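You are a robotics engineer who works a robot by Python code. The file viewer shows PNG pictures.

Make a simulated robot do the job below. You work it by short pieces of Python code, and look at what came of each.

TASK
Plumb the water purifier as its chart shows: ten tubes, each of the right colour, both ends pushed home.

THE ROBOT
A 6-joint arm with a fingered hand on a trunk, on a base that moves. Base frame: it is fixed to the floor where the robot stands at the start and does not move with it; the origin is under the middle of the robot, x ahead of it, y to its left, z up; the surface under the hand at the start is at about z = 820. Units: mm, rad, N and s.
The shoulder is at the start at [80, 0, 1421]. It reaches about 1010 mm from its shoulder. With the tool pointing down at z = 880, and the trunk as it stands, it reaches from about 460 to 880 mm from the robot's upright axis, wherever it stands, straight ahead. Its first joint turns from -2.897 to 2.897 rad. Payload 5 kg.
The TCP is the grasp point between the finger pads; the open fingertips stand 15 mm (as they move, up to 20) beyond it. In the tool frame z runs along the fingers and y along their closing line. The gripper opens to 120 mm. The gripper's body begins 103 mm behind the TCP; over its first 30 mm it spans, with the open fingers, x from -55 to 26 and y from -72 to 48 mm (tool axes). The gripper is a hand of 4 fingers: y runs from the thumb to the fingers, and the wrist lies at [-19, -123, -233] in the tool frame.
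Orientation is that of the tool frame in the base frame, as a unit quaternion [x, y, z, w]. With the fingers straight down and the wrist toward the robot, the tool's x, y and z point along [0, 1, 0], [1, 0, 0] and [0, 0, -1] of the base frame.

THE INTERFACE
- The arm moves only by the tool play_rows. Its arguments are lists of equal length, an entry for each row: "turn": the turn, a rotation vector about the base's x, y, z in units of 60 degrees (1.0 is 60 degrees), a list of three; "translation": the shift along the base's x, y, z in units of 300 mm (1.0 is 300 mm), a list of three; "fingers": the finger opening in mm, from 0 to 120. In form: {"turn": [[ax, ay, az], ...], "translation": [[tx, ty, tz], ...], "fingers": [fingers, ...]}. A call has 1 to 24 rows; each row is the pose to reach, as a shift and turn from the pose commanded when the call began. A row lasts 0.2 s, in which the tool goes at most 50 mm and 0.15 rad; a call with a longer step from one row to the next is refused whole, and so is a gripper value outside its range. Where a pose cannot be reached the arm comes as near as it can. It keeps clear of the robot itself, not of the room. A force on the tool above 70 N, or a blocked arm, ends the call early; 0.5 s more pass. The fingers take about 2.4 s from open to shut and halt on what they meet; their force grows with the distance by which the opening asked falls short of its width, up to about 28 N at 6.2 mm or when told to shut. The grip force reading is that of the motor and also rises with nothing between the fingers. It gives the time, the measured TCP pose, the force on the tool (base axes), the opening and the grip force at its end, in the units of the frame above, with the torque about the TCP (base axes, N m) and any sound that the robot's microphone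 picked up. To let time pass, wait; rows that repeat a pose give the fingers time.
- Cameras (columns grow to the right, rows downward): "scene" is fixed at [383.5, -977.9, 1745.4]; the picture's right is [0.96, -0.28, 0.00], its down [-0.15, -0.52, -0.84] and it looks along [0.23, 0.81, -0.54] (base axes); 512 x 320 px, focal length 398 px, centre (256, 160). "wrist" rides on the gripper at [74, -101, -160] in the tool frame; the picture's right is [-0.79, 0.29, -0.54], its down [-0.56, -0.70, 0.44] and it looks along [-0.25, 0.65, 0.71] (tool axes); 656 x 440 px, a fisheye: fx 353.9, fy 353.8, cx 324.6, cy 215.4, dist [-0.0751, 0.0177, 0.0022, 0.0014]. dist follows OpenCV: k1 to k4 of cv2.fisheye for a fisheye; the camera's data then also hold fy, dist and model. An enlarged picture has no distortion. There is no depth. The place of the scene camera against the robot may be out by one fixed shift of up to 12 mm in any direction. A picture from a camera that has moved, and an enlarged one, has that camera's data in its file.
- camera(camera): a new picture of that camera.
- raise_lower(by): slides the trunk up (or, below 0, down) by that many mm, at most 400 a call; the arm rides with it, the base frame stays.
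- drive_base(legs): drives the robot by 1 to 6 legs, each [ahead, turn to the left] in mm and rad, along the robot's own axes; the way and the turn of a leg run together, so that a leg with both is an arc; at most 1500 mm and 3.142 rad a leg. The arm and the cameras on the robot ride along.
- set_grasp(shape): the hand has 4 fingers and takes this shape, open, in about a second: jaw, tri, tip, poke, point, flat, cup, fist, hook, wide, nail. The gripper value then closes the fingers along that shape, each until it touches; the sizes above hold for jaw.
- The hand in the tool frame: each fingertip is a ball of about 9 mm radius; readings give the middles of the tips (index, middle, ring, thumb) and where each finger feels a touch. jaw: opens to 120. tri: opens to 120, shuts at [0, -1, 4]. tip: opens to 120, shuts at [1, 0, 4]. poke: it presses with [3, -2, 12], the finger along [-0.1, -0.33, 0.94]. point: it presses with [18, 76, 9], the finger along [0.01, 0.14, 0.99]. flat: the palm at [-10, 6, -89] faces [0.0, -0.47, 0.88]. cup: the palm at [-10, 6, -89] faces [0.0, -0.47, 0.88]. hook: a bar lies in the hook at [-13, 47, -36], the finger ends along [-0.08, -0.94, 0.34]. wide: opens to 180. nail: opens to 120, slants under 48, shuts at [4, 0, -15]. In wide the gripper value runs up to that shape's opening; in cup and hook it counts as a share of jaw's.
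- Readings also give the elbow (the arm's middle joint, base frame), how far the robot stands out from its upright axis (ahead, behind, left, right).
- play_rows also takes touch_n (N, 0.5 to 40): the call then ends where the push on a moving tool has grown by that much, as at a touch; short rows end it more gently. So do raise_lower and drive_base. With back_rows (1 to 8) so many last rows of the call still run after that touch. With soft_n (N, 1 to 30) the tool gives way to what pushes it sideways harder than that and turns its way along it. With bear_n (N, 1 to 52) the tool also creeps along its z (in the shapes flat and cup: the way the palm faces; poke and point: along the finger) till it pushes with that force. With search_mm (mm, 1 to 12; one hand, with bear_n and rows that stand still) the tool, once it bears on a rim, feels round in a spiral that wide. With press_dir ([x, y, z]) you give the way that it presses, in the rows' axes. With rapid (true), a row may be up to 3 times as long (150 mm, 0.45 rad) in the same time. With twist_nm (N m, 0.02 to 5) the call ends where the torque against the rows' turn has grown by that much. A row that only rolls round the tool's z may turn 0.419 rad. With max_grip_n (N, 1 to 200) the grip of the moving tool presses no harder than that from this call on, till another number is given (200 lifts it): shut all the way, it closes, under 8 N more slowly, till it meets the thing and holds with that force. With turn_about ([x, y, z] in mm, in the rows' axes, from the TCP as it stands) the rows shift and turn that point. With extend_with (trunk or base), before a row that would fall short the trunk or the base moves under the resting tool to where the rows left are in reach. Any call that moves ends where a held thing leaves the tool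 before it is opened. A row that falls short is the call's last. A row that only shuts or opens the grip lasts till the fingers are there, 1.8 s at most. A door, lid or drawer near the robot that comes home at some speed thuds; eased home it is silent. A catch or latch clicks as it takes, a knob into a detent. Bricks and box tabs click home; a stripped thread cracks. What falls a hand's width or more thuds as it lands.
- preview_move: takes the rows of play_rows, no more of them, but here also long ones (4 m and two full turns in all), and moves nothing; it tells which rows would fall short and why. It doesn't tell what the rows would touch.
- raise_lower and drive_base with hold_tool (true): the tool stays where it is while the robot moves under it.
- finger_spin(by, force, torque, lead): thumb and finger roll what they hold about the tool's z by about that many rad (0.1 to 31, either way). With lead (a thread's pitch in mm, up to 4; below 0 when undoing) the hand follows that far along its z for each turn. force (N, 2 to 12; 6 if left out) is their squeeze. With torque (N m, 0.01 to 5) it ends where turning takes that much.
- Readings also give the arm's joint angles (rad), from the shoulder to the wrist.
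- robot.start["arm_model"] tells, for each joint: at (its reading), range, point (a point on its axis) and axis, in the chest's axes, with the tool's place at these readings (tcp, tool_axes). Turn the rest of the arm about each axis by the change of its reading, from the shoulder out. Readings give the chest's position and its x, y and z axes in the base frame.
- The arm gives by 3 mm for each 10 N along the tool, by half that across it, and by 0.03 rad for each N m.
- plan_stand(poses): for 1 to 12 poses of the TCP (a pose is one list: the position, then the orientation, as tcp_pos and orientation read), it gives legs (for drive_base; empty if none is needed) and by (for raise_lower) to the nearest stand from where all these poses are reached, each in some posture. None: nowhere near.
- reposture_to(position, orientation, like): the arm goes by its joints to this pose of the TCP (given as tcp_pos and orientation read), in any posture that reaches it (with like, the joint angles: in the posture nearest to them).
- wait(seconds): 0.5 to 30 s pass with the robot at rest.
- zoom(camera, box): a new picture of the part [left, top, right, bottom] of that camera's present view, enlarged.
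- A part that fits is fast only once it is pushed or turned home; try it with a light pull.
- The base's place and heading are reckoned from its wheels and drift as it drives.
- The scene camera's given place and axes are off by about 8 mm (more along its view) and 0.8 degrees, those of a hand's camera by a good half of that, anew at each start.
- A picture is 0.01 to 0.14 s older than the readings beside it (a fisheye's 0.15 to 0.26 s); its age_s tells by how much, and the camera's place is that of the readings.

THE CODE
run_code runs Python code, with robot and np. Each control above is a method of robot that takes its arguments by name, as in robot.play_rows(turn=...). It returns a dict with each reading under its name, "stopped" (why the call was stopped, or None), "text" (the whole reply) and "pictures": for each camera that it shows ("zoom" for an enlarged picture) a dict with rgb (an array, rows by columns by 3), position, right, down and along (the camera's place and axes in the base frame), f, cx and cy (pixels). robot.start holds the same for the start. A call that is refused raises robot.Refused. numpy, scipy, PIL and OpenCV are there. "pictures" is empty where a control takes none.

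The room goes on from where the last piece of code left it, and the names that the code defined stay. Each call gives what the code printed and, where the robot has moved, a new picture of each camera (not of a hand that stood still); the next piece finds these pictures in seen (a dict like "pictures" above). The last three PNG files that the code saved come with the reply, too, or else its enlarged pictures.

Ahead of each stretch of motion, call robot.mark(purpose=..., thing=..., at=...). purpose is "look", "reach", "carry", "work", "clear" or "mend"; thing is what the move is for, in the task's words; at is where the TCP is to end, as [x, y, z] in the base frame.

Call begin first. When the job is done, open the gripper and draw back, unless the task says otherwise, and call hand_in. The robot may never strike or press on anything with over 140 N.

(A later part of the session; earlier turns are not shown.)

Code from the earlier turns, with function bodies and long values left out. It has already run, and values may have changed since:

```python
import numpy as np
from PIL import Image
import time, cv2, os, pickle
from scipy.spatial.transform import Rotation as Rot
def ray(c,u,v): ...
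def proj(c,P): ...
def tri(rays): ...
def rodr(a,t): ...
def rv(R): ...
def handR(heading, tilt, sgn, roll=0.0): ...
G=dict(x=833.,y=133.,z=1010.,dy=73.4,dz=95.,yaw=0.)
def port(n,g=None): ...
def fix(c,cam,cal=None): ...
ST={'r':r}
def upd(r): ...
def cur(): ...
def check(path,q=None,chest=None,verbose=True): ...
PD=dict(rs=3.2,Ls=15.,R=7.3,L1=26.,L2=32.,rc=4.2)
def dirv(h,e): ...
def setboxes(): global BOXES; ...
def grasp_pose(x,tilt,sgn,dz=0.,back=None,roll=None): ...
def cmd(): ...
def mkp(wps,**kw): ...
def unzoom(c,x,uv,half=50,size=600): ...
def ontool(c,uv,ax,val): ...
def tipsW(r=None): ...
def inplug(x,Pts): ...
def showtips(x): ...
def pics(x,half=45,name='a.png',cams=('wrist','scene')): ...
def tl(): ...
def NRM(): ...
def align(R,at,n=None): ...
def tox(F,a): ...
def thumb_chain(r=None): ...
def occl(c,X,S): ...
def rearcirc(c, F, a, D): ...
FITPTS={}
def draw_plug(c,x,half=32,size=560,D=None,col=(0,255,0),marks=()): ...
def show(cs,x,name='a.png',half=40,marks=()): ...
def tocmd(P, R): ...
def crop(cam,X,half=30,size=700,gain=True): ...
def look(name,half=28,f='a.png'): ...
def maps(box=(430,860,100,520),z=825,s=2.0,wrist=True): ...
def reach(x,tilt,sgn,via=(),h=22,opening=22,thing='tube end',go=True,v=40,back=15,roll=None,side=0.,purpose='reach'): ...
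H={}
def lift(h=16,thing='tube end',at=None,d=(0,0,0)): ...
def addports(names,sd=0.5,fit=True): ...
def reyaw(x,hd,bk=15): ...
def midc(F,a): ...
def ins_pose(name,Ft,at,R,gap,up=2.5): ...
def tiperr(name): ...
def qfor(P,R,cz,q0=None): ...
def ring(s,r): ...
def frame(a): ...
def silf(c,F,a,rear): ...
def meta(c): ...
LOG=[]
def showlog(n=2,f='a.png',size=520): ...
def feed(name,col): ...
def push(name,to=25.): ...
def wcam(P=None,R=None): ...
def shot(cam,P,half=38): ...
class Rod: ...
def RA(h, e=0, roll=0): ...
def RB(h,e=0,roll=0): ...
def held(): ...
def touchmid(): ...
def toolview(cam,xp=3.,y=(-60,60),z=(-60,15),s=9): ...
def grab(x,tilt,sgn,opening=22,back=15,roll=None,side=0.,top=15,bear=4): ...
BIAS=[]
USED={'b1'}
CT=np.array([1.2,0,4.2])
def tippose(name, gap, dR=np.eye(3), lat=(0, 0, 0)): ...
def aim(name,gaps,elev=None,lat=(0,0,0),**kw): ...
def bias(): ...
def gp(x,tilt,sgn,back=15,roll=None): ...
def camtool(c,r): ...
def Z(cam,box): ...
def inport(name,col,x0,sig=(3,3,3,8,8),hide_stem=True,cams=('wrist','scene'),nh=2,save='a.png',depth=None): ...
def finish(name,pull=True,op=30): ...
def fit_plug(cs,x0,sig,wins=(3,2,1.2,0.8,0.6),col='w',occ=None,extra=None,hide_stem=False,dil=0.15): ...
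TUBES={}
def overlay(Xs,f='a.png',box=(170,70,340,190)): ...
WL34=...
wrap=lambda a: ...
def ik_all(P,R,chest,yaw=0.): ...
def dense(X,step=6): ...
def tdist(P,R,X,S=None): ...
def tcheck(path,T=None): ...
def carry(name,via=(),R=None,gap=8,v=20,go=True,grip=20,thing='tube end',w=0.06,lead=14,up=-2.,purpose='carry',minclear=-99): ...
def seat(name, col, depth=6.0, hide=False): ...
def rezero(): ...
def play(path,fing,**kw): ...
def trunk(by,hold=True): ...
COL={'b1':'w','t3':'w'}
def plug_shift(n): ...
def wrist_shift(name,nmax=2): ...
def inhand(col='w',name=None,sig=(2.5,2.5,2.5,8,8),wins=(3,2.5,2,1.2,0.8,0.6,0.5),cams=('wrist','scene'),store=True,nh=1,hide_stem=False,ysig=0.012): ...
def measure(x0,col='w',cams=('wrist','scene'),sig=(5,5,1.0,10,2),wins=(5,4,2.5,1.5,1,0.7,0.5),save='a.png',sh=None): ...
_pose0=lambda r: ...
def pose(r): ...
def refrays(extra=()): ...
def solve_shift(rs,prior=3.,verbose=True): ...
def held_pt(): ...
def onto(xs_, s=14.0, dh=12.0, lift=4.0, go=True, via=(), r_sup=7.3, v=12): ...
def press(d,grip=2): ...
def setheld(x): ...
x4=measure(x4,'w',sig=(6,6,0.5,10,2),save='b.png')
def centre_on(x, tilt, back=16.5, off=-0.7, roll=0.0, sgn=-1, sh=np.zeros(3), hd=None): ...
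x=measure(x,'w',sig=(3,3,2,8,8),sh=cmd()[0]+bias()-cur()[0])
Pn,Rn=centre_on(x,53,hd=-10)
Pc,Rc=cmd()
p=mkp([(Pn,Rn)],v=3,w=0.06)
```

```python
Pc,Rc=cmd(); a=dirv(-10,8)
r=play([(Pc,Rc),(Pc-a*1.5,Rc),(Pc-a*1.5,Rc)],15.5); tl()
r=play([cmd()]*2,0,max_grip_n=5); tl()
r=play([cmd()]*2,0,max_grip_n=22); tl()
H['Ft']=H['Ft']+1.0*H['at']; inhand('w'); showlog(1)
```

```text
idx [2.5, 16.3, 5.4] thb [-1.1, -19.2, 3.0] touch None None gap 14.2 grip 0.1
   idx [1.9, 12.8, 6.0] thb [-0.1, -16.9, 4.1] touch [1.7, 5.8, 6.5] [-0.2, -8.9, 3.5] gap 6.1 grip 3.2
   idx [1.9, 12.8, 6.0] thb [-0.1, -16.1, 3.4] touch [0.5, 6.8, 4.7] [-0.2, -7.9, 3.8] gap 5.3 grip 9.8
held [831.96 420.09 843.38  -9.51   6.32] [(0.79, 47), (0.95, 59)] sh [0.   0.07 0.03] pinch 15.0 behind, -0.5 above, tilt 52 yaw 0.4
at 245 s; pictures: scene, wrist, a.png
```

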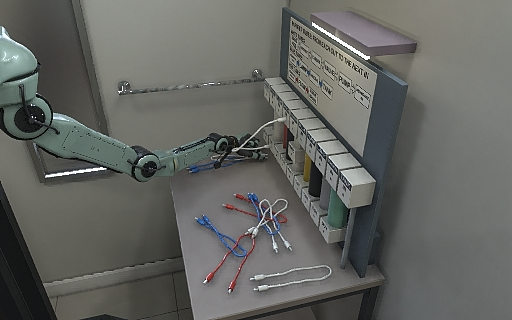

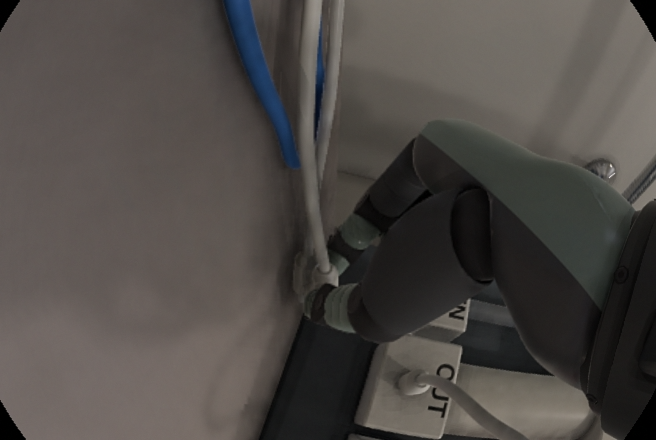

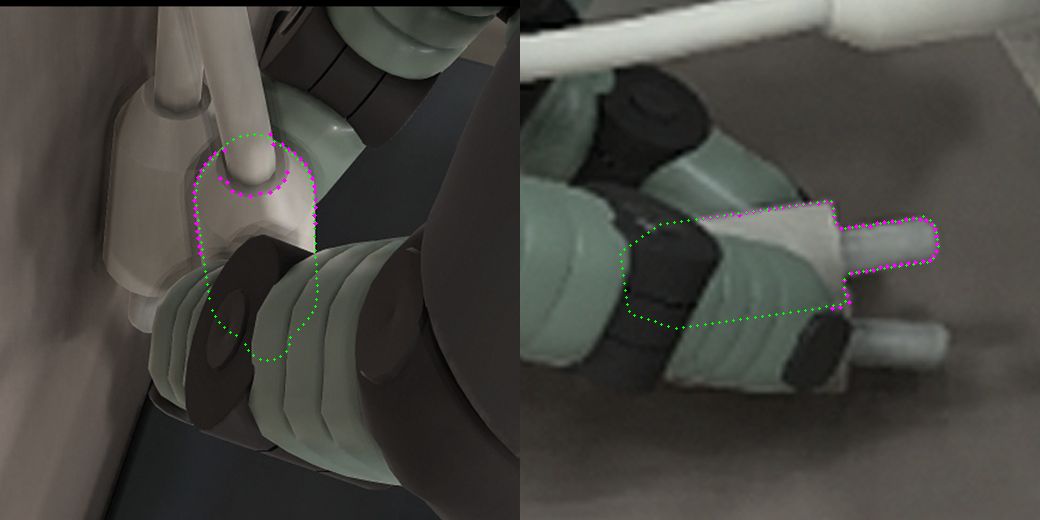

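```python
Pc,Rc=cmd()
r=play([(Pc-[0,0,d],Rc) for d in (1.5,3,3.5,3.5,3.5)],0,max_grip_n=22); print(r.get('mean force'),r['tcp_pos']); tl()
r=play([(Pc+d,Rc) for d in ([0,0,0],[-1,2,6],[-4,7,14],[-4,7,14],[-4,7,14])],0); tl(); print(r['text'])
inhand('w'); showlog(1)
```

```text
[0.05, -0.32, 4.02] [815.4, 423.2, 843.6]
   idx [2.2, 12.0, 4.8] thb [-1.2, -14.9, 2.9] touch [1.9, 7.0, 5.0] [-1.2, -8.0, 3.2] gap 6.5 grip 22.0
   idx [1.4, 12.9, 6.1] thb [1.2, -15.5, 3.4] touch [1.6, 6.9, 4.8] [-0.1, -8.2, 3.5] gap 6.5 grip 10.1
time: 247.4
tcp_pos: [807.8, 430.9, 857.5]
orientation: [0.075, 0.87, -0.043, 0.486]
wrist_force: [-0.7, -0.8, 0.4]
mean force: [-0.25, 0.14, -0.3]
ft_torque: [0.03, 0.01, 0.01]
finger_gap: 6.5
grasp_force: 10.1
shape: tip
fingertips: [[1.4, 12.9, 6.1], [-11.3, -2.9, -70.5], [-32.9, -3.6, -77.6], [1.2, -15.5, 3.4]]
touch: [[1.6, 6.9, 4.8], -, -, [-0.1, -8.2, 3.5]]
joint angles: [-0.579, 0.677, 0.0, 0.862, -0.065, -0.403, -1.145]
elbow: [318.2, 155.0, 1044.9]
joints allow a turn about the tool's z of: [0.175, -0.873]
trunk travel left (down, up): [-618.0, 222.0]
robot x, y, heading: [0.0, -2.3, -0.003]
stands out: [830.0, 296.0, 497.0, 338.0]
chest position: [0.6, 0.9, 1338.5]
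chest axes: [[1.0, 0.0, -0.0001], [0.0, 1.0, -0.0001], [0.0001, 0.0001, 1.0]]
held [825.82 427.21 856.8  -10.17   5.25] [(0.81, 47), (1.0, 58)] sh [ 1.8  -0.3   0.67] pinch 13.7 behind, -0.6 above, tilt 53 yaw -0.3
at 247 s; pictures: scene, wrist, a.png
```

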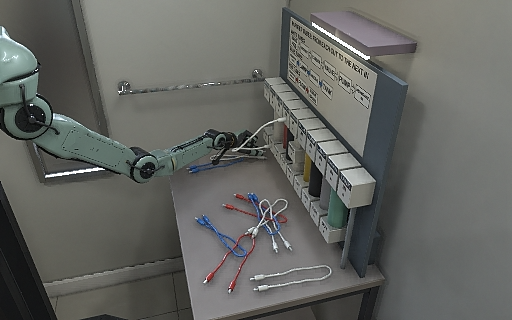

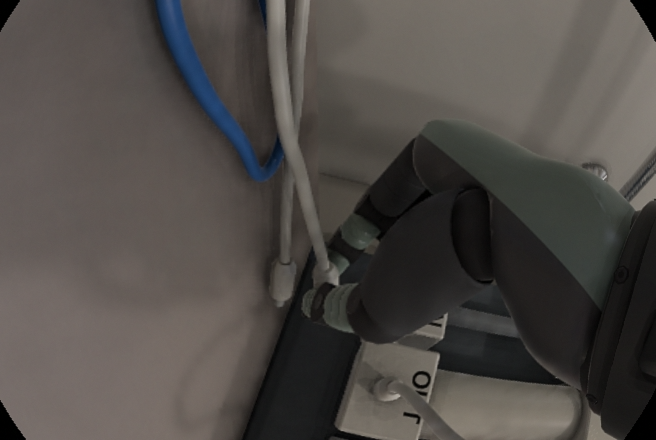

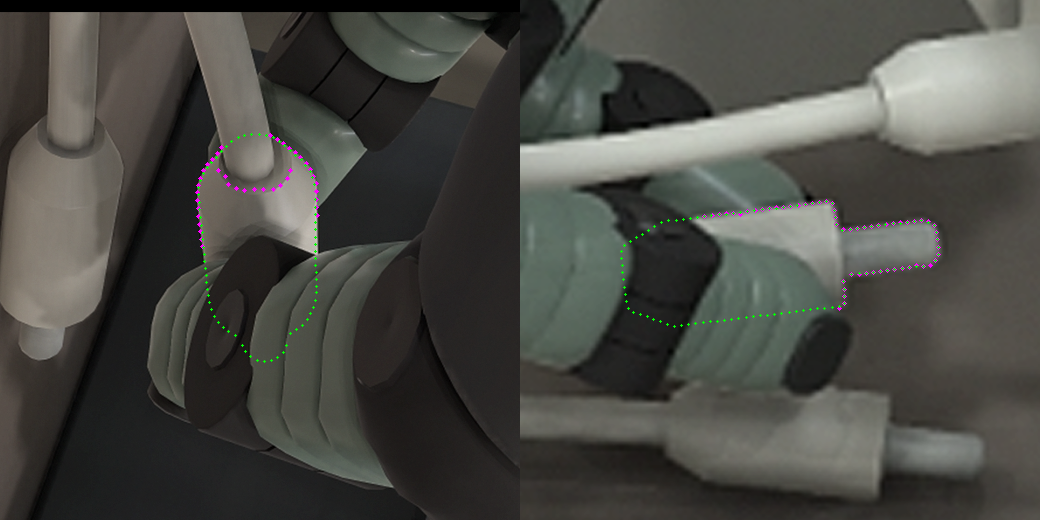

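```python
x4=measure(x4,'w',cams=('scene',),sig=(6,6,0.3,10,2),save=None)
onto(x4,s=13,dh=11,lift=3); x,q=inhand('w')
Pc,Rc=cmd(); a=dirv(x[3],x[4])
r=play([(Pc,Rc),(Pc-a*3,Rc),(Pc-a*3.5,Rc)],18); tl()
r=play([cmd()]*3,12,max_grip_n=22); tl()
if not held(): r=play([cmd()]*3,8.5); tl()
r=play([cmd()]*2,0); tl()
H['Ft']=H['Ft']+2.0*H['at']; inhand('w'); showlog(1)
```

```text
plug [831.25 422.19 827.27 -23.19  -1.51] [(0.94, 89)] sd [0.16 0.46 0.3  1.17 0.79]
rows 5 bad [] margin 0.69 jump 0.04 |q6|min 0.41 hand 13 (3, 8) arm 123 qend [-0.56  0.76  0.73 -0.03 -0.43 -1.1 ]
  tubes: ['T2 6 (row 4, ball 15, [665. 296. 973.])']
[0.8, 0.9, 1.9]
held [833.37 424.3  842.64 -13.08   1.54] [(0.52, 44), (0.98, 60)] sh [-0.33  0.21 -0.86] pinch 14.4 behind, -1.3 above, tilt 51 yaw -1.0 
   idx [2.6, 17.5, 4.9] thb [-0.6, -19.3, 4.1] touch None None gap 18.1 grip 0.1
   idx [2.6, 14.1, 4.2] thb [-0.1, -12.9, 2.0] touch [-0.5, 7.7, 3.1] [-0.6, -5.4, 1.8] gap 13.9 grip 12.4
   idx [2.0, 12.4, 4.2] thb [-0.3, -12.5, 3.0] touch [0.7, 7.8, 1.9] [0.3, -6.1, 2.2] gap 13.9 grip 22.7
held [831.31 424.73 841.51 -12.02  -6.4 ] [(0.49, 41), (0.36, 58)] sh [ 0.03  0.03 -0.07] pinch 14.4 behind, -2.3 above, tilt 59 yaw 0.1
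at 253 s; pictures: scene, wrist, a.png
```

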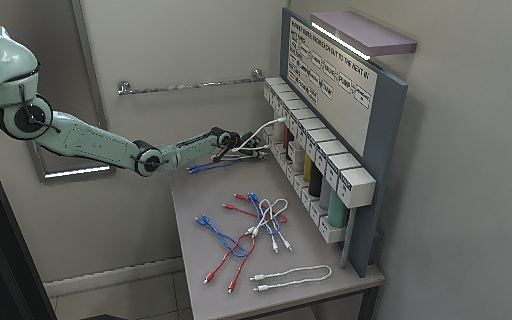

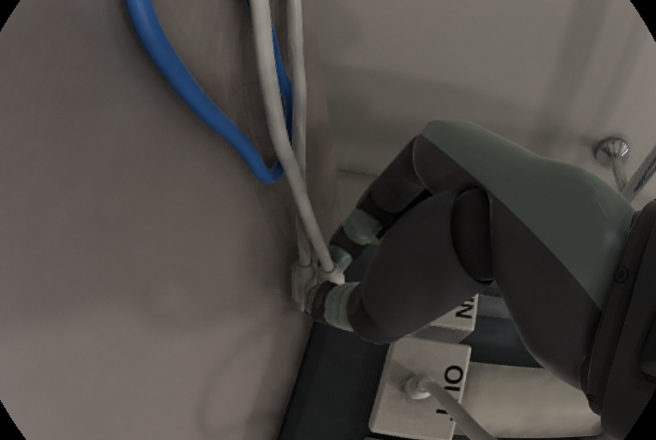

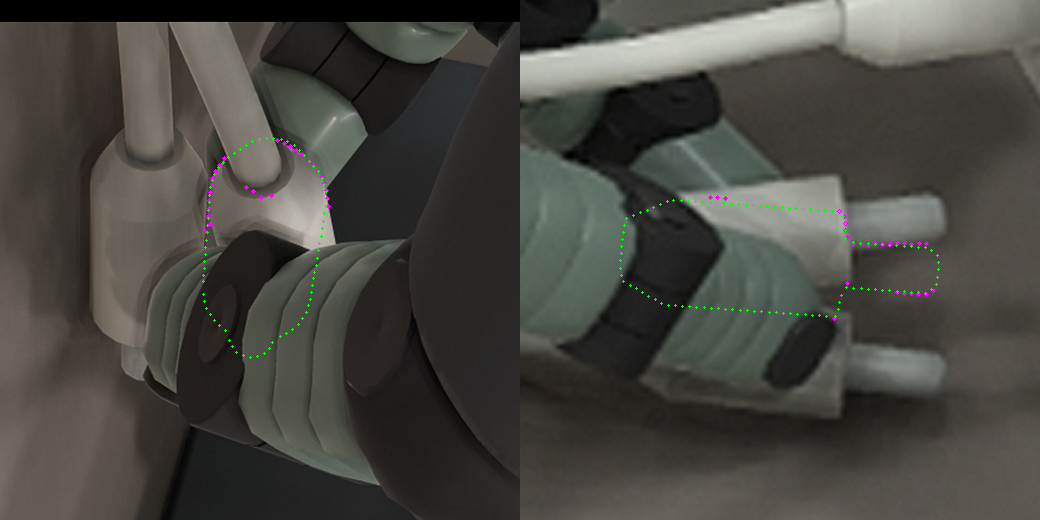

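```python
import time
def lab(c):
    if 'lab' not in c:
        L=cv2.GaussianBlur(cv2.cvtColor(c['rgb'].astype(np.float32)/255,cv2.COLOR_RGB2LAB),(0,0),1.0); L[...,0]*=2.55; c['lab']=L
    return c['lab']
def coarse(cs,x0,axes,col='w',occ=None,hide_stem=False,pivot=16.,pen=1.):
    # axes: list of (kind,vector,values); kind 't' shifts, 'r' turns (deg) about the pinch
    F0,a0=np.array(x0[:3],float),dirv(x0[3],x0[4]); C0=F0-pivot*a0
    g=np.array(np.meshgrid(*[ax[2] for ax in axes],indexing='ij')).reshape(len(axes),-1).T
    T=sum(g[:,i:i+1]*np.array(ax[1])[None] for i,ax in enumerate(axes) if ax[0]=='t'); V=sum(np.radians(g[:,i:i+1])*np.array(ax[1])[None] for i,ax in enumerate(axes) if ax[0]=='r')
    Rm=Rot.from_rotvec(V).as_matrix(); sc=np.zeros(len(g))
    for c in cs:
        im0=lab(c); L,N,part,k=silf(c,F0,a0,True); X=F0+L@frame(a0); vis=np.ones(len(X),bool)
        if occ is not None: vis&=~occl(c,X,occ)
        if hide_stem: vis&=part!=1
        X,N,part=X[vis],N[vis],part[vis]
        if len(X)<5: continue
        im=cv2.GaussianBlur(im0,(0,0),max(1,0.35*k)); Xs=np.einsum('hij,nj->hni',Rm,X-C0)+C0+T[:,None]; uv=proj(c,Xs.reshape(-1,3)).reshape(len(g),-1,2)
        def smp(d):
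            Q=(uv+d*N[None]).astype(np.float32); return cv2.remap(im,Q[...,0],Q[...,1],cv2.INTER_LINEAR,borderMode=cv2.BORDER_REPLICATE)
        dd=smp(-0.6*k)-smp(0.6*k); gl=np.maximum(dd[...,0],-0.25*dd[...,0])
        gs={'w':gl,'r':2*(0.85*dd[...,1]+0.5*dd[...,2]),'b':-2.5*dd[...,2]}[col]
        gg=np.where(part[None]==0,gs,np.where(part[None]==1,gl,-dd[...,0])); sc+=np.tanh(np.clip(gg,0,None)/12).sum(1)
    sc-=pen*sum((g[:,i]/max(np.abs(ax[2]).max(),1e-6))**2 for i,ax in enumerate(axes)); i=sc.argmax()
    return tox(Rm[i]@(F0-C0)+C0+T[i],Rm[i]@a0)
def inhand(col='w',name=None,sig=(2.5,2.5,2.5,8,8),wins=(1.5,1.2,0.8,0.6,0.5),cams=('wrist','scene'),store=True,nh=1,hide_stem=False,ysig=0.015,rng=1.):
    Ft,at=H['Ft'],H['at']; P,R=cur(); cs=[shot(k,P+R@(Ft-4*at),36) for k in cams]; sh=None
    sb=(cmd()[0]+np.mean(BIAS,0)-P) if BIAS else np.zeros(3)
    if name and nh: sh,n=wrist_shift(name,nh)
    if sh is None: sh=sb
    for k,c in zip(cams,cs):
        if k=='wrist': c['position']=c['position']+sh
    tm=touchmid()+sh; occ=thumb_chain()+np.r_[sh,0]; P=P+sh; x0=tox(P+R@Ft,R@at); m=P+R@H.get('ct',CT); a=R@at; up=np.cross(a,R[:,1]); up/=np.linalg.norm(up)
    x1=coarse(cs,x0,[('t',a,np.arange(-4,4.1,1)*rng),('t',up,np.arange(-5,5.1,0.8)*rng),('t',R[:,1],[-1,0,1]),('r',R[:,1],np.arange(-12,12.1,2)*rng)],col,occ,hide_stem,pen=2.)
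    def ex(F,a):
        v=tm-F; v=v-(v@a)*a; return [(v@R[:,1])/0.25,(a@R[:,1]-H.get('yaw0',0.))/ysig]
    x,q,sd=fit_plug(cs,x1,sig,wins=wins,col=col,occ=occ,extra=ex,hide_stem=hide_stem); a=dirv(x[3],x[4]); F=x[:3]
    if store: H['Ft'],H['at']=R.T@(F-P),R.T@a; H['b']=P-cmd()[0]; H['dR']=R@cmd()[1].T
    d=m-F; off=d-(d@a)*a; up=np.cross(a,R[:,1]); up*=np.sign(-up@R[:,2]); H['off']=off@up; H['up']=up; H['back']=-d@a; H['x']=x; H['q']=q
    print('held',x,[t[:2] for t in q],'sh',sh,'pinch %.1f behind, %.1f above, tilt %.0f yaw %.1f'%(-d@a,off@up,np.degrees(np.arcsin((R.T@a)[2])),np.degrees(a@R[:,1])),('tip-port',F+PD['Ls']*a-port(name)) if name else '')
    LOG.append((cs,x,name,dict(FITPTS))); del LOG[:-4]; return x,q
t0=time.time(); setheld([832,424.5,843,-12,3]); inhand('w'); print(time.time()-t0); showlog(1)
carry('t1',via=[((800,450,900),0.5),((785,445,1050),1.0)],R=handR(0,50,-1,-10),go=False,v=26)
```

```text
held [832.13 424.66 847.45 -12.24   8.41] [(0.54, 41), (1.0, 63)] sh [ 0.03  0.03 -0.07] pinch 16.2 behind, -4.3 above, tilt 44 yaw -0.1 
3.2996299266815186
rows 15 bad [] margin 0.56 jump 0.12 |q6|min 0.48 hand 18 (0, 8) arm 136 qend [-0.46  0.98  1.23  0.21 -1.44 -1.37]
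  tubes: ['T2 8 (row 0, ball 15, [665. 296. 973.])']
at 253 s; pictures: a.png
```

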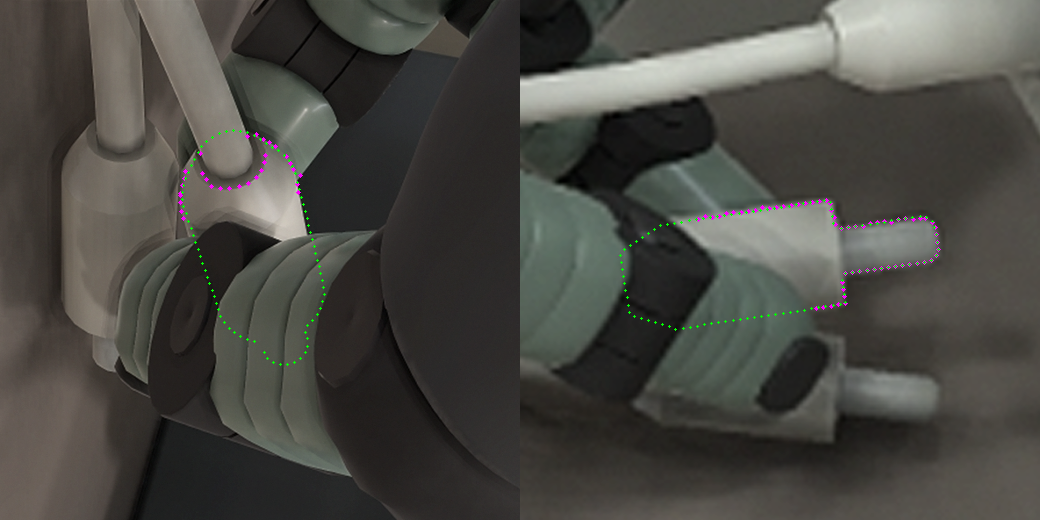

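```python
def measure(x0,col='w',cams=('wrist','scene'),sig=(5,5,1.0,10,2),wins=(1.8,1.3,1,0.7,0.5),save='a.png',sh=None,rng=(5,5,0,12,0),hide_stem=False):
    x0=np.array(x0,float); C=x0[:3]-8*dirv(x0[3],x0[4]); cs=[]
    if sh is None: sh=(cmd()[0]+bias()-cur()[0]) if BIAS else np.zeros(3)
    for k in cams:
        c=shot(k,C); u=proj(c,C)[0]; Hh,W=c['rgb'].shape[:2]
        if k=='wrist': c['position']=c['position']+sh
        if 0<u[0]<W and 0<u[1]<Hh and (C-c['position'])@c['along']>0: cs.append(c)
    a=dirv(x0[3],x0[4]); l=np.cross([0,0,1],dirv(x0[3],0)); u=np.cross(a,l); occ=thumb_chain()+np.r_[sh,0]
    G_=lambda r,n:np.linspace(-r,r,n) if r else np.array([0.])
    x1=coarse(cs,x0,[('t',a,G_(rng[0],9)),('t',l,G_(rng[1],9)),('t',u,G_(rng[2],7)),('r',u,G_(rng[3],7)),('r',l,G_(rng[4],5))],col,occ,hide_stem,pivot=10.,pen=2.)
    def ex(F,a_): return [(F[2]-x0[2])/sig[2],(np.degrees(np.arcsin(a_[2]))-x0[4])/sig[4]]
    x,q,sd=fit_plug(cs,x1,(5,5,5,10,10),wins=wins,col=col,occ=occ,extra=ex,hide_stem=hide_stem); print('plug',x,[t[:2] for t in q],'sd',sd); H['sh']=sh
    if save: show(cs,x,save,half=45)
    return x
xr=np.array([832,424.6,844.3,-12,6.]); Pn,Rn=centre_on(xr,57,back=17,off=-0.3); Pc,Rc=cmd(); print(Pn-Pc)
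p=mkp([(Pn,Rn)],v=3,w=0.06); check(p)
r=play([(Pc,Rc)]+p+p[-1:]*2,18); tl()
x=measure(xr,'w',sig=(3,3,3,8,8),rng=(4,2,3,6,6)); print(inplug(x,tipsW()+H['sh']))
```

```text
[-1.88  1.22  0.6 ]
rows 5 bad [] margin 0.72 jump 0.11 |q6|min 0.27 hand 8 (4, 16) arm 93 qend [-0.6   0.69  0.75 -0.4  -0.27 -0.85]
   idx [1.4, 17.5, 3.9] thb [0.2, -14.8, 3.6] touch [0.1, 8.5, 3.5] [1.6, -5.6, 2.3] gap 16.0 grip 2.9
plug [831.58 429.5  844.76  -6.1    4.53] [(0.7, 46), (1.0, 67)] sd [0.13 0.39 0.25 0.8  0.57]
[[-14.77  14.99  -1.92]
 [-17.63 -17.16  -0.18]]
at 256 s; pictures: scene, wrist, a.png
```

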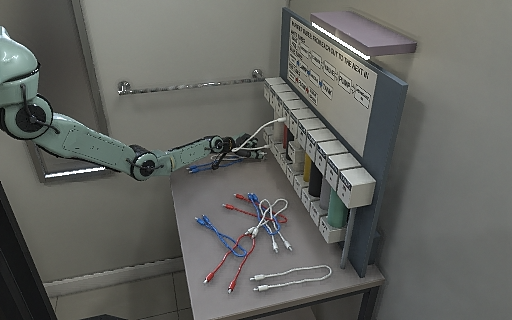

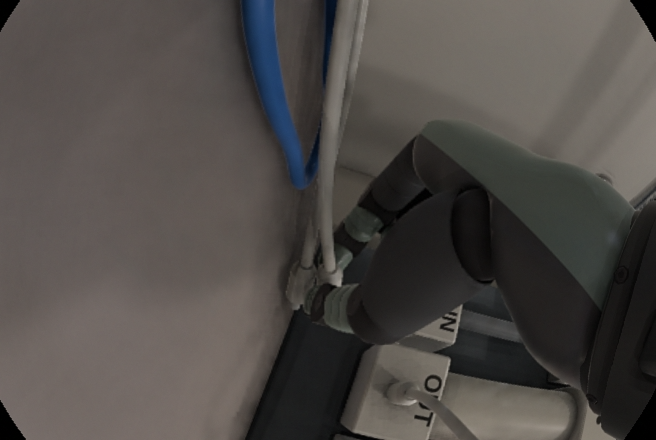

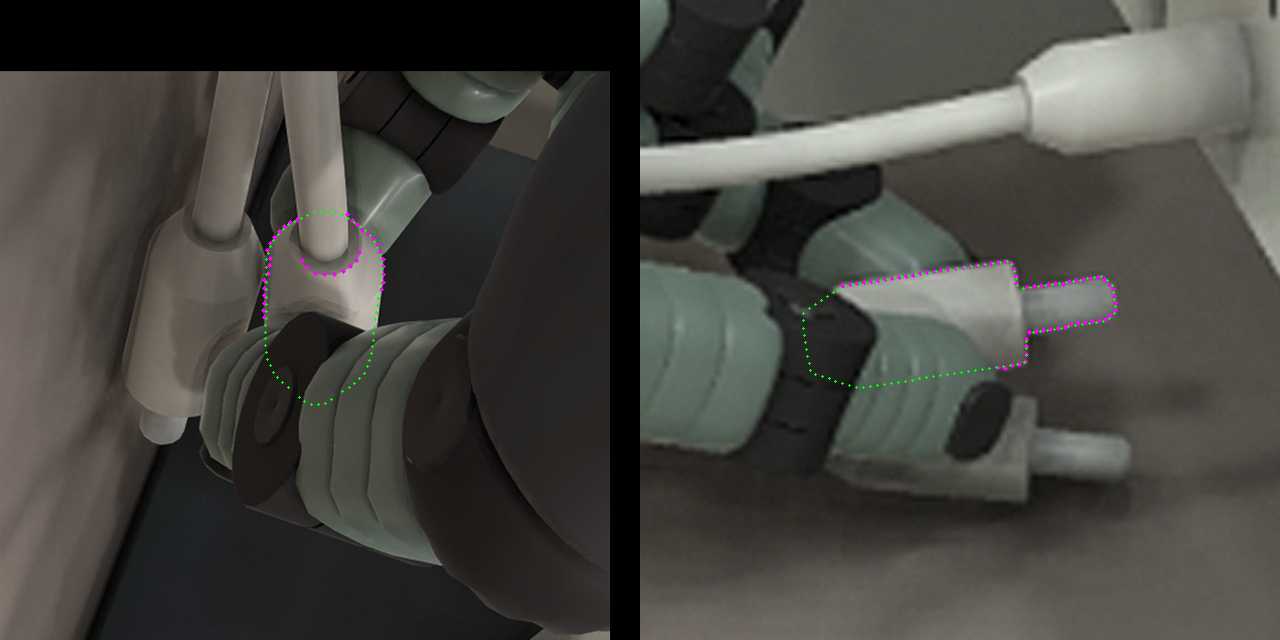

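```python
r=play([cmd()]*2,0,max_grip_n=22); tl()
setheld(x); x,q=inhand('w'); showlog(1)
carry('t1',via=[((800,452,905),0.5),((785,445,1050),1.0)],R=handR(0,56,-1,-8),go=False,v=26)
```

```text
idx [2.2, 15.5, 3.8] thb [1.3, -13.1, 3.0] touch [0.3, 9.3, 3.1] [0.3, -5.5, 2.3] gap 14.7 grip 19.6
held [831.18 428.53 845.59 -11.91   6.05] [(0.67, 42), (0.99, 71)] sh [ 0.04 -0.69  0.13] pinch 16.0 behind, -2.2 above, tilt 57 yaw -0.1 
rows 15 bad [] margin 0.72 jump 0.16 |q6|min 0.31 hand 17 (0, 16) arm 103 qend [-0.46  0.82  1.44  0.2  -1.27 -1.47]
  tubes: ['T2 25 (row 1, ball 15, [661. 291. 975.])']
at 257 s; pictures: scene, wrist, a.png
```

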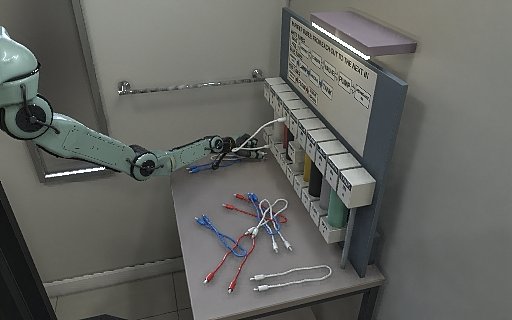

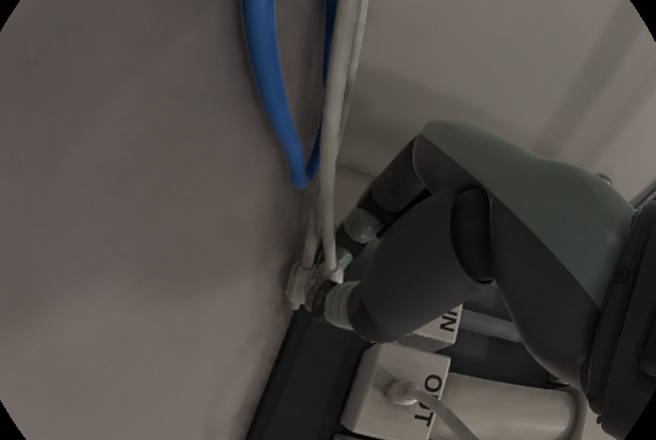

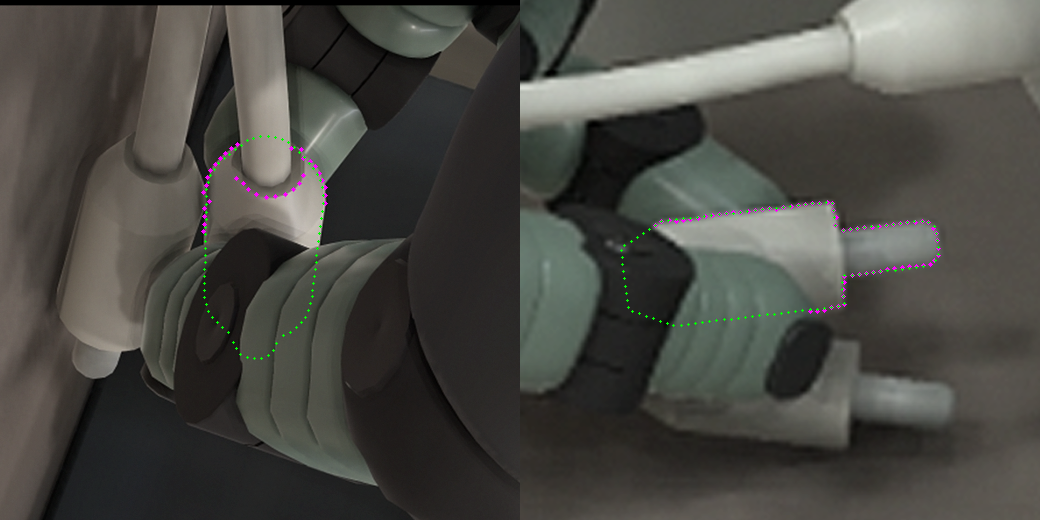

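```python
ok=carry('t1',via=[((800,452,905),0.5),((785,445,1050),1.0)],R=handR(0,56,-1,-5),v=26,grip=24,up=-2,lead=10,thing='white tube end to SEDIMENT IN')
if ok: inhand('w','t1'); showlog(1)
```

```text
rows 15 bad [] margin 0.75 jump 0.16 |q6|min 0.30 hand 17 (0, 16) arm 102 qend [-0.45  0.81  1.45  0.24 -1.24 -1.45]
  tubes: ['T2 24 (row 1, ball 15, [661. 291. 975.])']
 carried 260.2 None [-7.85  0.82  0.32]
   idx [3.6, 14.9, 3.5] thb [0.8, -12.0, 3.2] touch [1.9, 9.8, 3.8] [1.4, -5.3, 1.6] gap 12.9 grip 23.7
held [ 823.23  379.58 1111.73   -0.35    1.35] [(0.67, 42), (0.96, 45)] sh [ 0.   -0.47  0.36] pinch 14.8 behind, -1.9 above, tilt 54 yaw -0.9 ('tip-port', array([-9.11,  0.28,  1.95]))
at 260 s; pictures: scene, wrist, a.png
```

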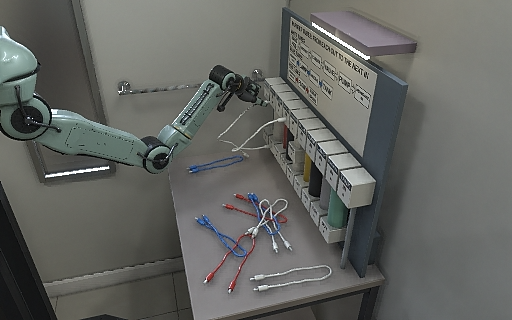

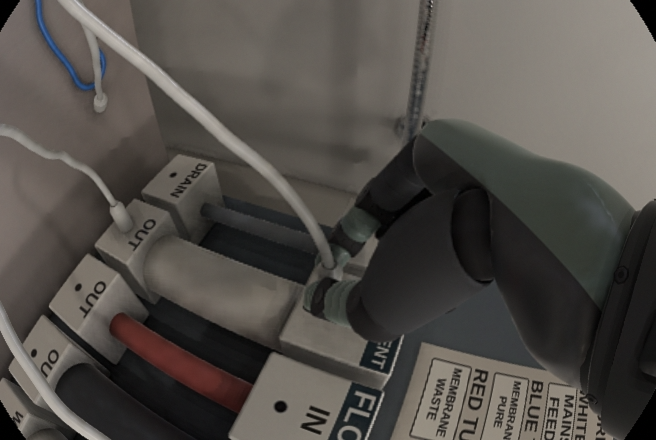

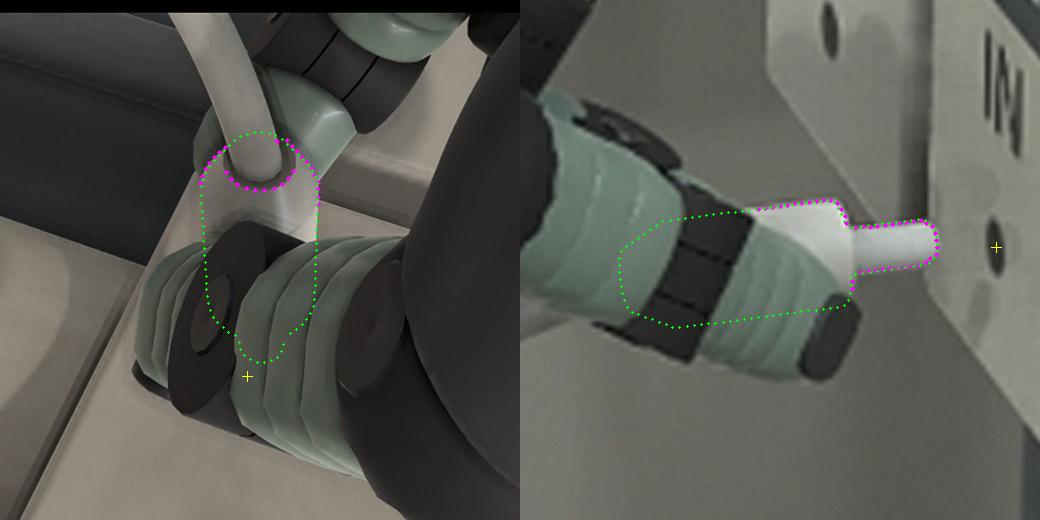

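```python
def heard(r): return [l for l in r['text'].split('\n') if 'heard' in l]
def push(name,to=24.):
    Pc,Rc=cmd(); e=tiperr(name); F=np.array(ST['r']['wrist_force']); d0=e[0]+max(0,-F[0])*0.45; L=to-d0; n=int(np.ceil(L/3.5))
    r=play([(Pc+NRM()*L*(k+1)/n,Rc) for k in range(n)]+[(Pc+NRM()*L,Rc)]*2,0); e=tiperr(name); F=np.array(r.get('mean force') or r['wrist_force'])
    print(' push',e,'F',F,r['stopped'],heard(r)); tl(); return any('snap' in l or 'click' in l for l in heard(r))
def finish(name,col,op=26):
    Pc,Rc=cmd(); P0=cur()[0]; F=np.array(ST['r'].get('mean force') or ST['r']['wrist_force']); n=NRM()
    Pn=P0-H['b']-n*0.8
    robot.mark(purpose='work',thing='light pull on the tube end',at=P0.round().tolist())
    r=play([((Pc+Pn)/2,Rc),(Pn,Rc),(Pn-n*2.5,Rc),(Pn-n*3.5,Rc),(Pn-n*3.5,Rc),(Pn-n*3.5,Rc)],0,max_grip_n=9)
    print(' pull F',r.get('mean force'),'moved',cur()[0]-P0)
    robot.mark(purpose='clear',thing='plugged tube end',at=(P0-n*30).round().tolist())
    r=play([(Pn-n*1,Rc),(Pn-n*2,Rc)],op); USED.add(name); COL[name]=col; return r
def plugin(name,col,thing,elev=0.,meas=True):
    if meas: inhand(col,name)
    g0=-(H['x'][:3]+PD['Ls']*dirv(*H['x'][3:])-port(name))[0]
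    robot.mark(purpose='work',thing=thing,at=(tippose(name,-13.8)[0]+H['b']).round().tolist())
    gs=[g for g in (9,6,4,2.5) if g<g0-0.5]+[1,-0.5,-2,-4,-6,-8,-8]
    p=[]; Pc,Rc=cmd(); Rt=H['dR']@Rc; e0=Pc+H['b']+Rt@(H['Ft']+PD['Ls']*H['at'])-port(name); v=rv(align(Rt,H['at'],dirv(np.degrees(G['yaw']),elev))@Rt.T); m=max(1,len(gs)-7)
    for i,g in enumerate(gs):
        s=min(1,(i+1)/m); p.append(tippose(name,g,Rot.from_rotvec(s*v).as_matrix(),(e0-(e0@NRM())*NRM())*(1-s)))
    r=play(p,0); e=cur()[0]-cmd()[0]-H['b']; print(' fed: lag',e,'F',r['wrist_force'],r['stopped']); tl()
    if r['stopped'] or not held() or 8+e[0]<3.2: print('NOT IN'); return False
    if push(name): finish(name,col); return True
    return False
ok=plugin('t1','w','white tube end into SEDIMENT IN'); look('t1')
```

```text
held [ 823.38  379.62 1111.98    0.34    1.53] [(0.71, 41), (1.0, 46)] sh [ 0.   -0.5   0.25] pinch 15.0 behind, -2.2 above, tilt 54 yaw -0.3 ('tip-port', array([-8.96,  0.49,  2.25]))
 fed: lag [-1.28  0.21 -1.54] F [-2.5, -1.5, -1.4] None
   idx [4.3, 13.0, 3.3] thb [3.0, -11.6, 1.6] touch [2.1, 9.7, 2.8] [0.9, -4.7, 2.7] gap 12.8 grip 23.8
 push [15.01  1.89 -1.28] F [-16.64  -1.56  -1.9 ] None ['heard: snap']
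   idx [4.0, 13.0, 4.3] thb [4.1, -12.6, 2.9] touch [3.4, 7.1, 2.9] [2.1, -6.2, 2.3] gap 13.2 grip 24.3
 pull F [2.77, 0.53, -0.16] moved [-1.9 -1.7  0.1]
at 267 s; pictures: scene, wrist, a.png
```

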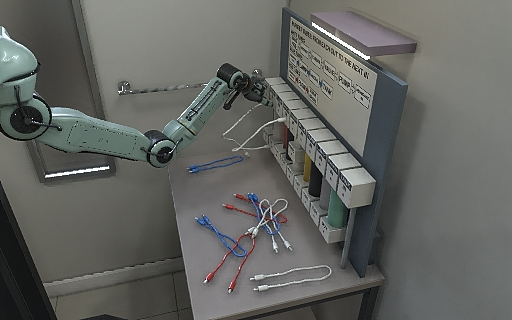

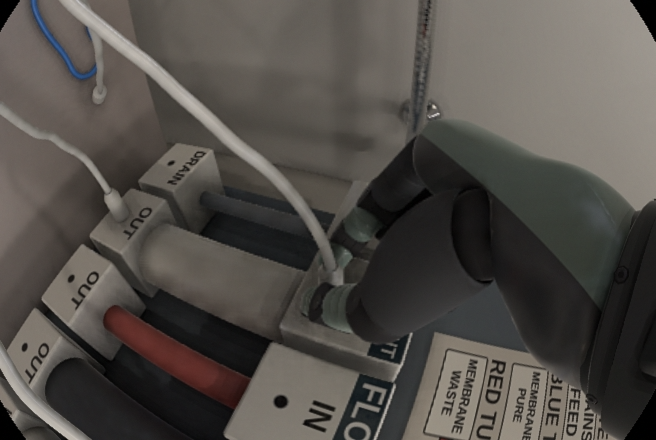

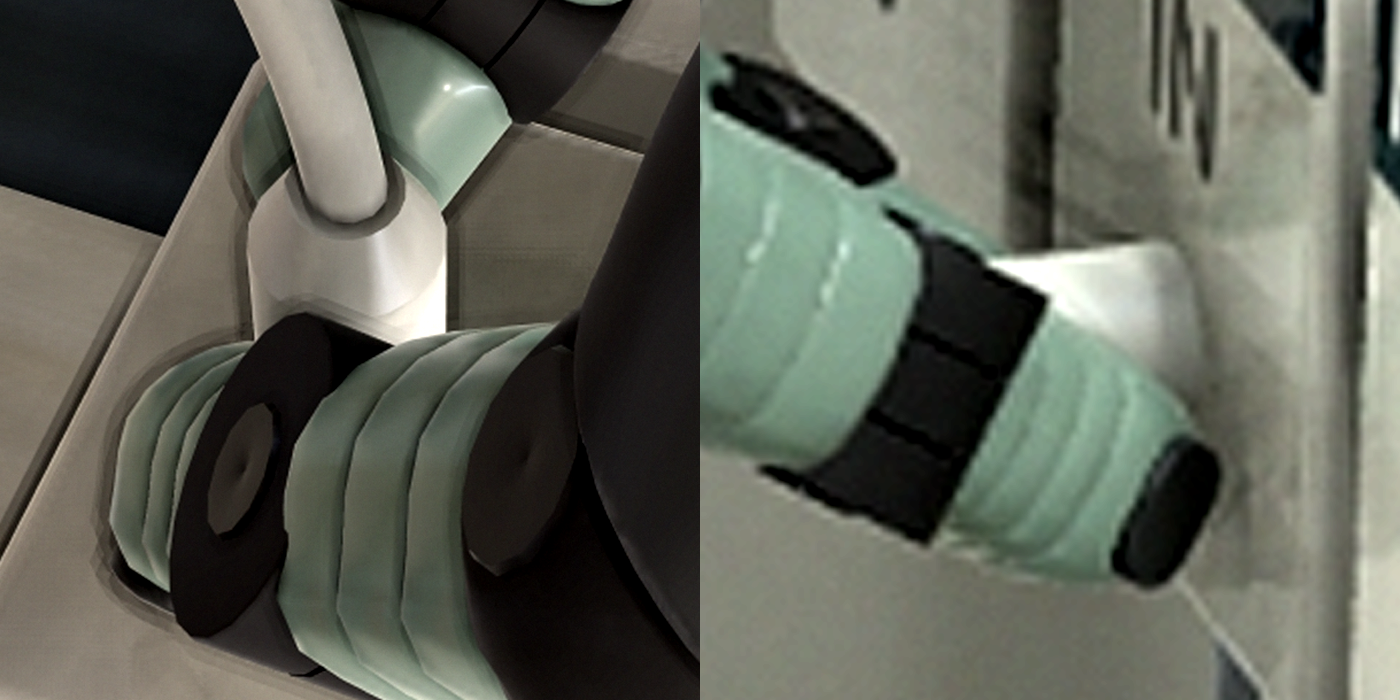

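```python
tl()
cw=fix(Z('wrist',[60,50,140,130]),'wrist'); cs_=fix(Z('scene',[205,100,285,175]),'scene')
Image.fromarray(np.hstack([cv2.resize(np.clip(cw['rgb']*1.5,0,255).astype(np.uint8),(656,656)),cv2.resize(np.clip(cs_['rgb']*1.5,0,255).astype(np.uint8),None,fx=656/cs_['rgb'].shape[0],fy=656/cs_['rgb'].shape[0],interpolation=cv2.INTER_CUBIC)])).save('a.png'); print(cw['rgb'].shape,cs_['rgb'].shape)
```

```text
idx [2.3, 17.6, 4.8] thb [1.5, -16.1, 3.5] touch None None gap 16.0 grip 0.0
(656, 656, 3) (320, 512, 3)
at 267 s; pictures: a.png
```

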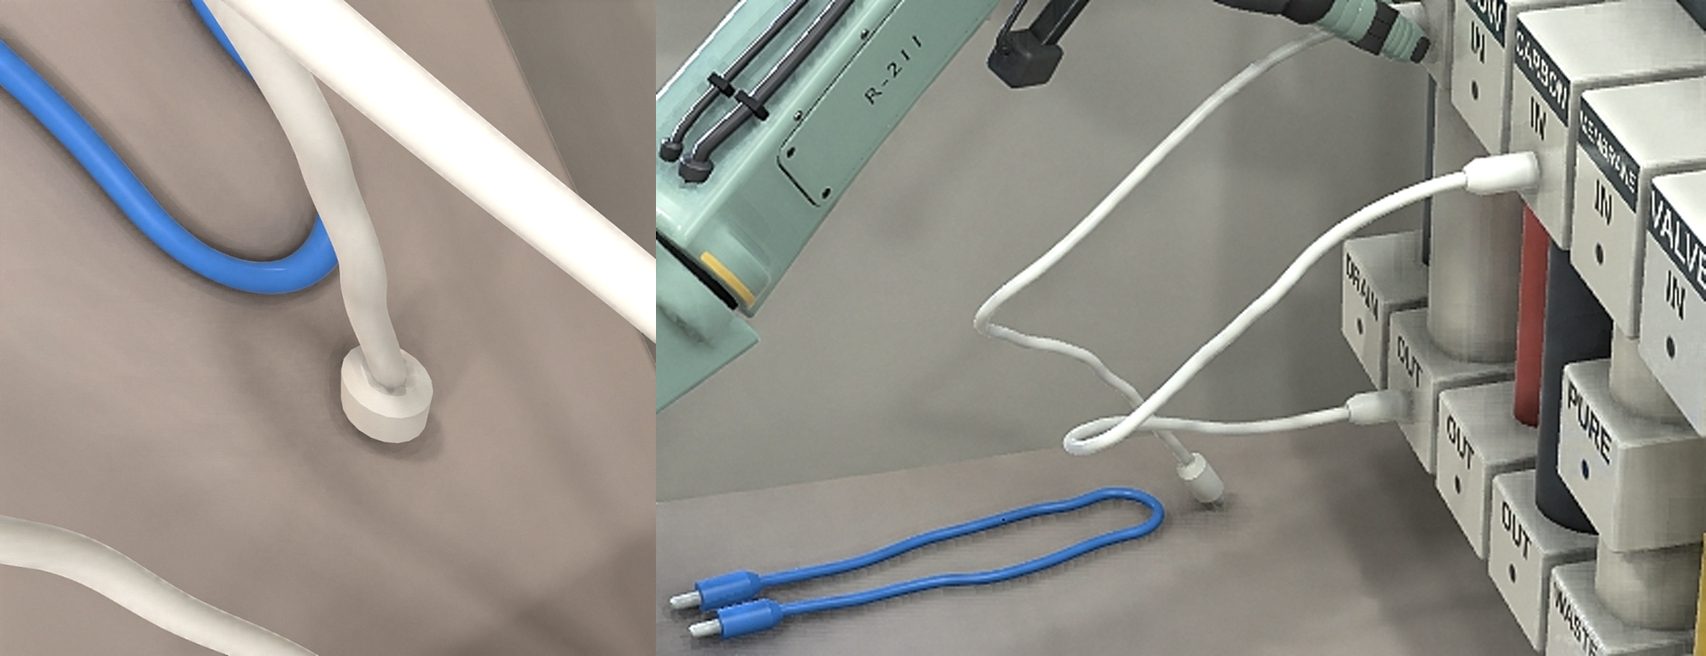

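```python
k=656/320
A,e1=tri([ray(cw,392,376),ray(cs_,(1190-656)/k,462/k)]); B,e2=tri([ray(cw,386,410),ray(cs_,(1210-656)/k,492/k)]); print(A,B,e1,e2,np.linalg.norm(A-B))
a=(B-A)/np.linalg.norm(B-A); x0=tox(A+29.7*a,a); print(x0)
xh=measure(x0,'w',sig=(5,5,4,15,15),rng=(4,4,4,12,12)); print(xh[:3]+13.8*dirv(xh[3],xh[4]))
# tube shape with both ends as seen
best=None
for roll in (-40,0,40):
    r1=Rod(WL34,EI=900.); r1.solve(port('t1'),RA(0),it=200); X=r1.solve(port('t1'),RA(0),end=(xh[:3],RB(xh[3],xh[4],roll)),it=300).copy(); E=(r1.th.magnitude()**2).sum(); print(roll,E)
    if best is None or E<best[0]: best=(E,X,roll)
TUBES['T1']=best[1]; overlay([best[1]],'b.png')
```

```text
[753.82 440.52 854.34] [766.86 449.   829.79] [np.float64(0.6593327484004229), np.float64(0.6593327484003539)] [np.float64(0.057835957133662894), np.float64(0.05783595713390264)] 29.06127207660975
[767.14 449.19 829.26  33.05 -57.64]
plug [765.7  446.27 833.12  26.37 -56.9 ] [(0.5, 32), (0.79, 82)] sd [0.11 0.39 0.24 1.02 0.22]
[772.45 449.62 821.56]
-40 0.3458130616898114
0 0.35488392717159656
40 0.3995312612127043
at 267 s; pictures: a.png, b.png
```

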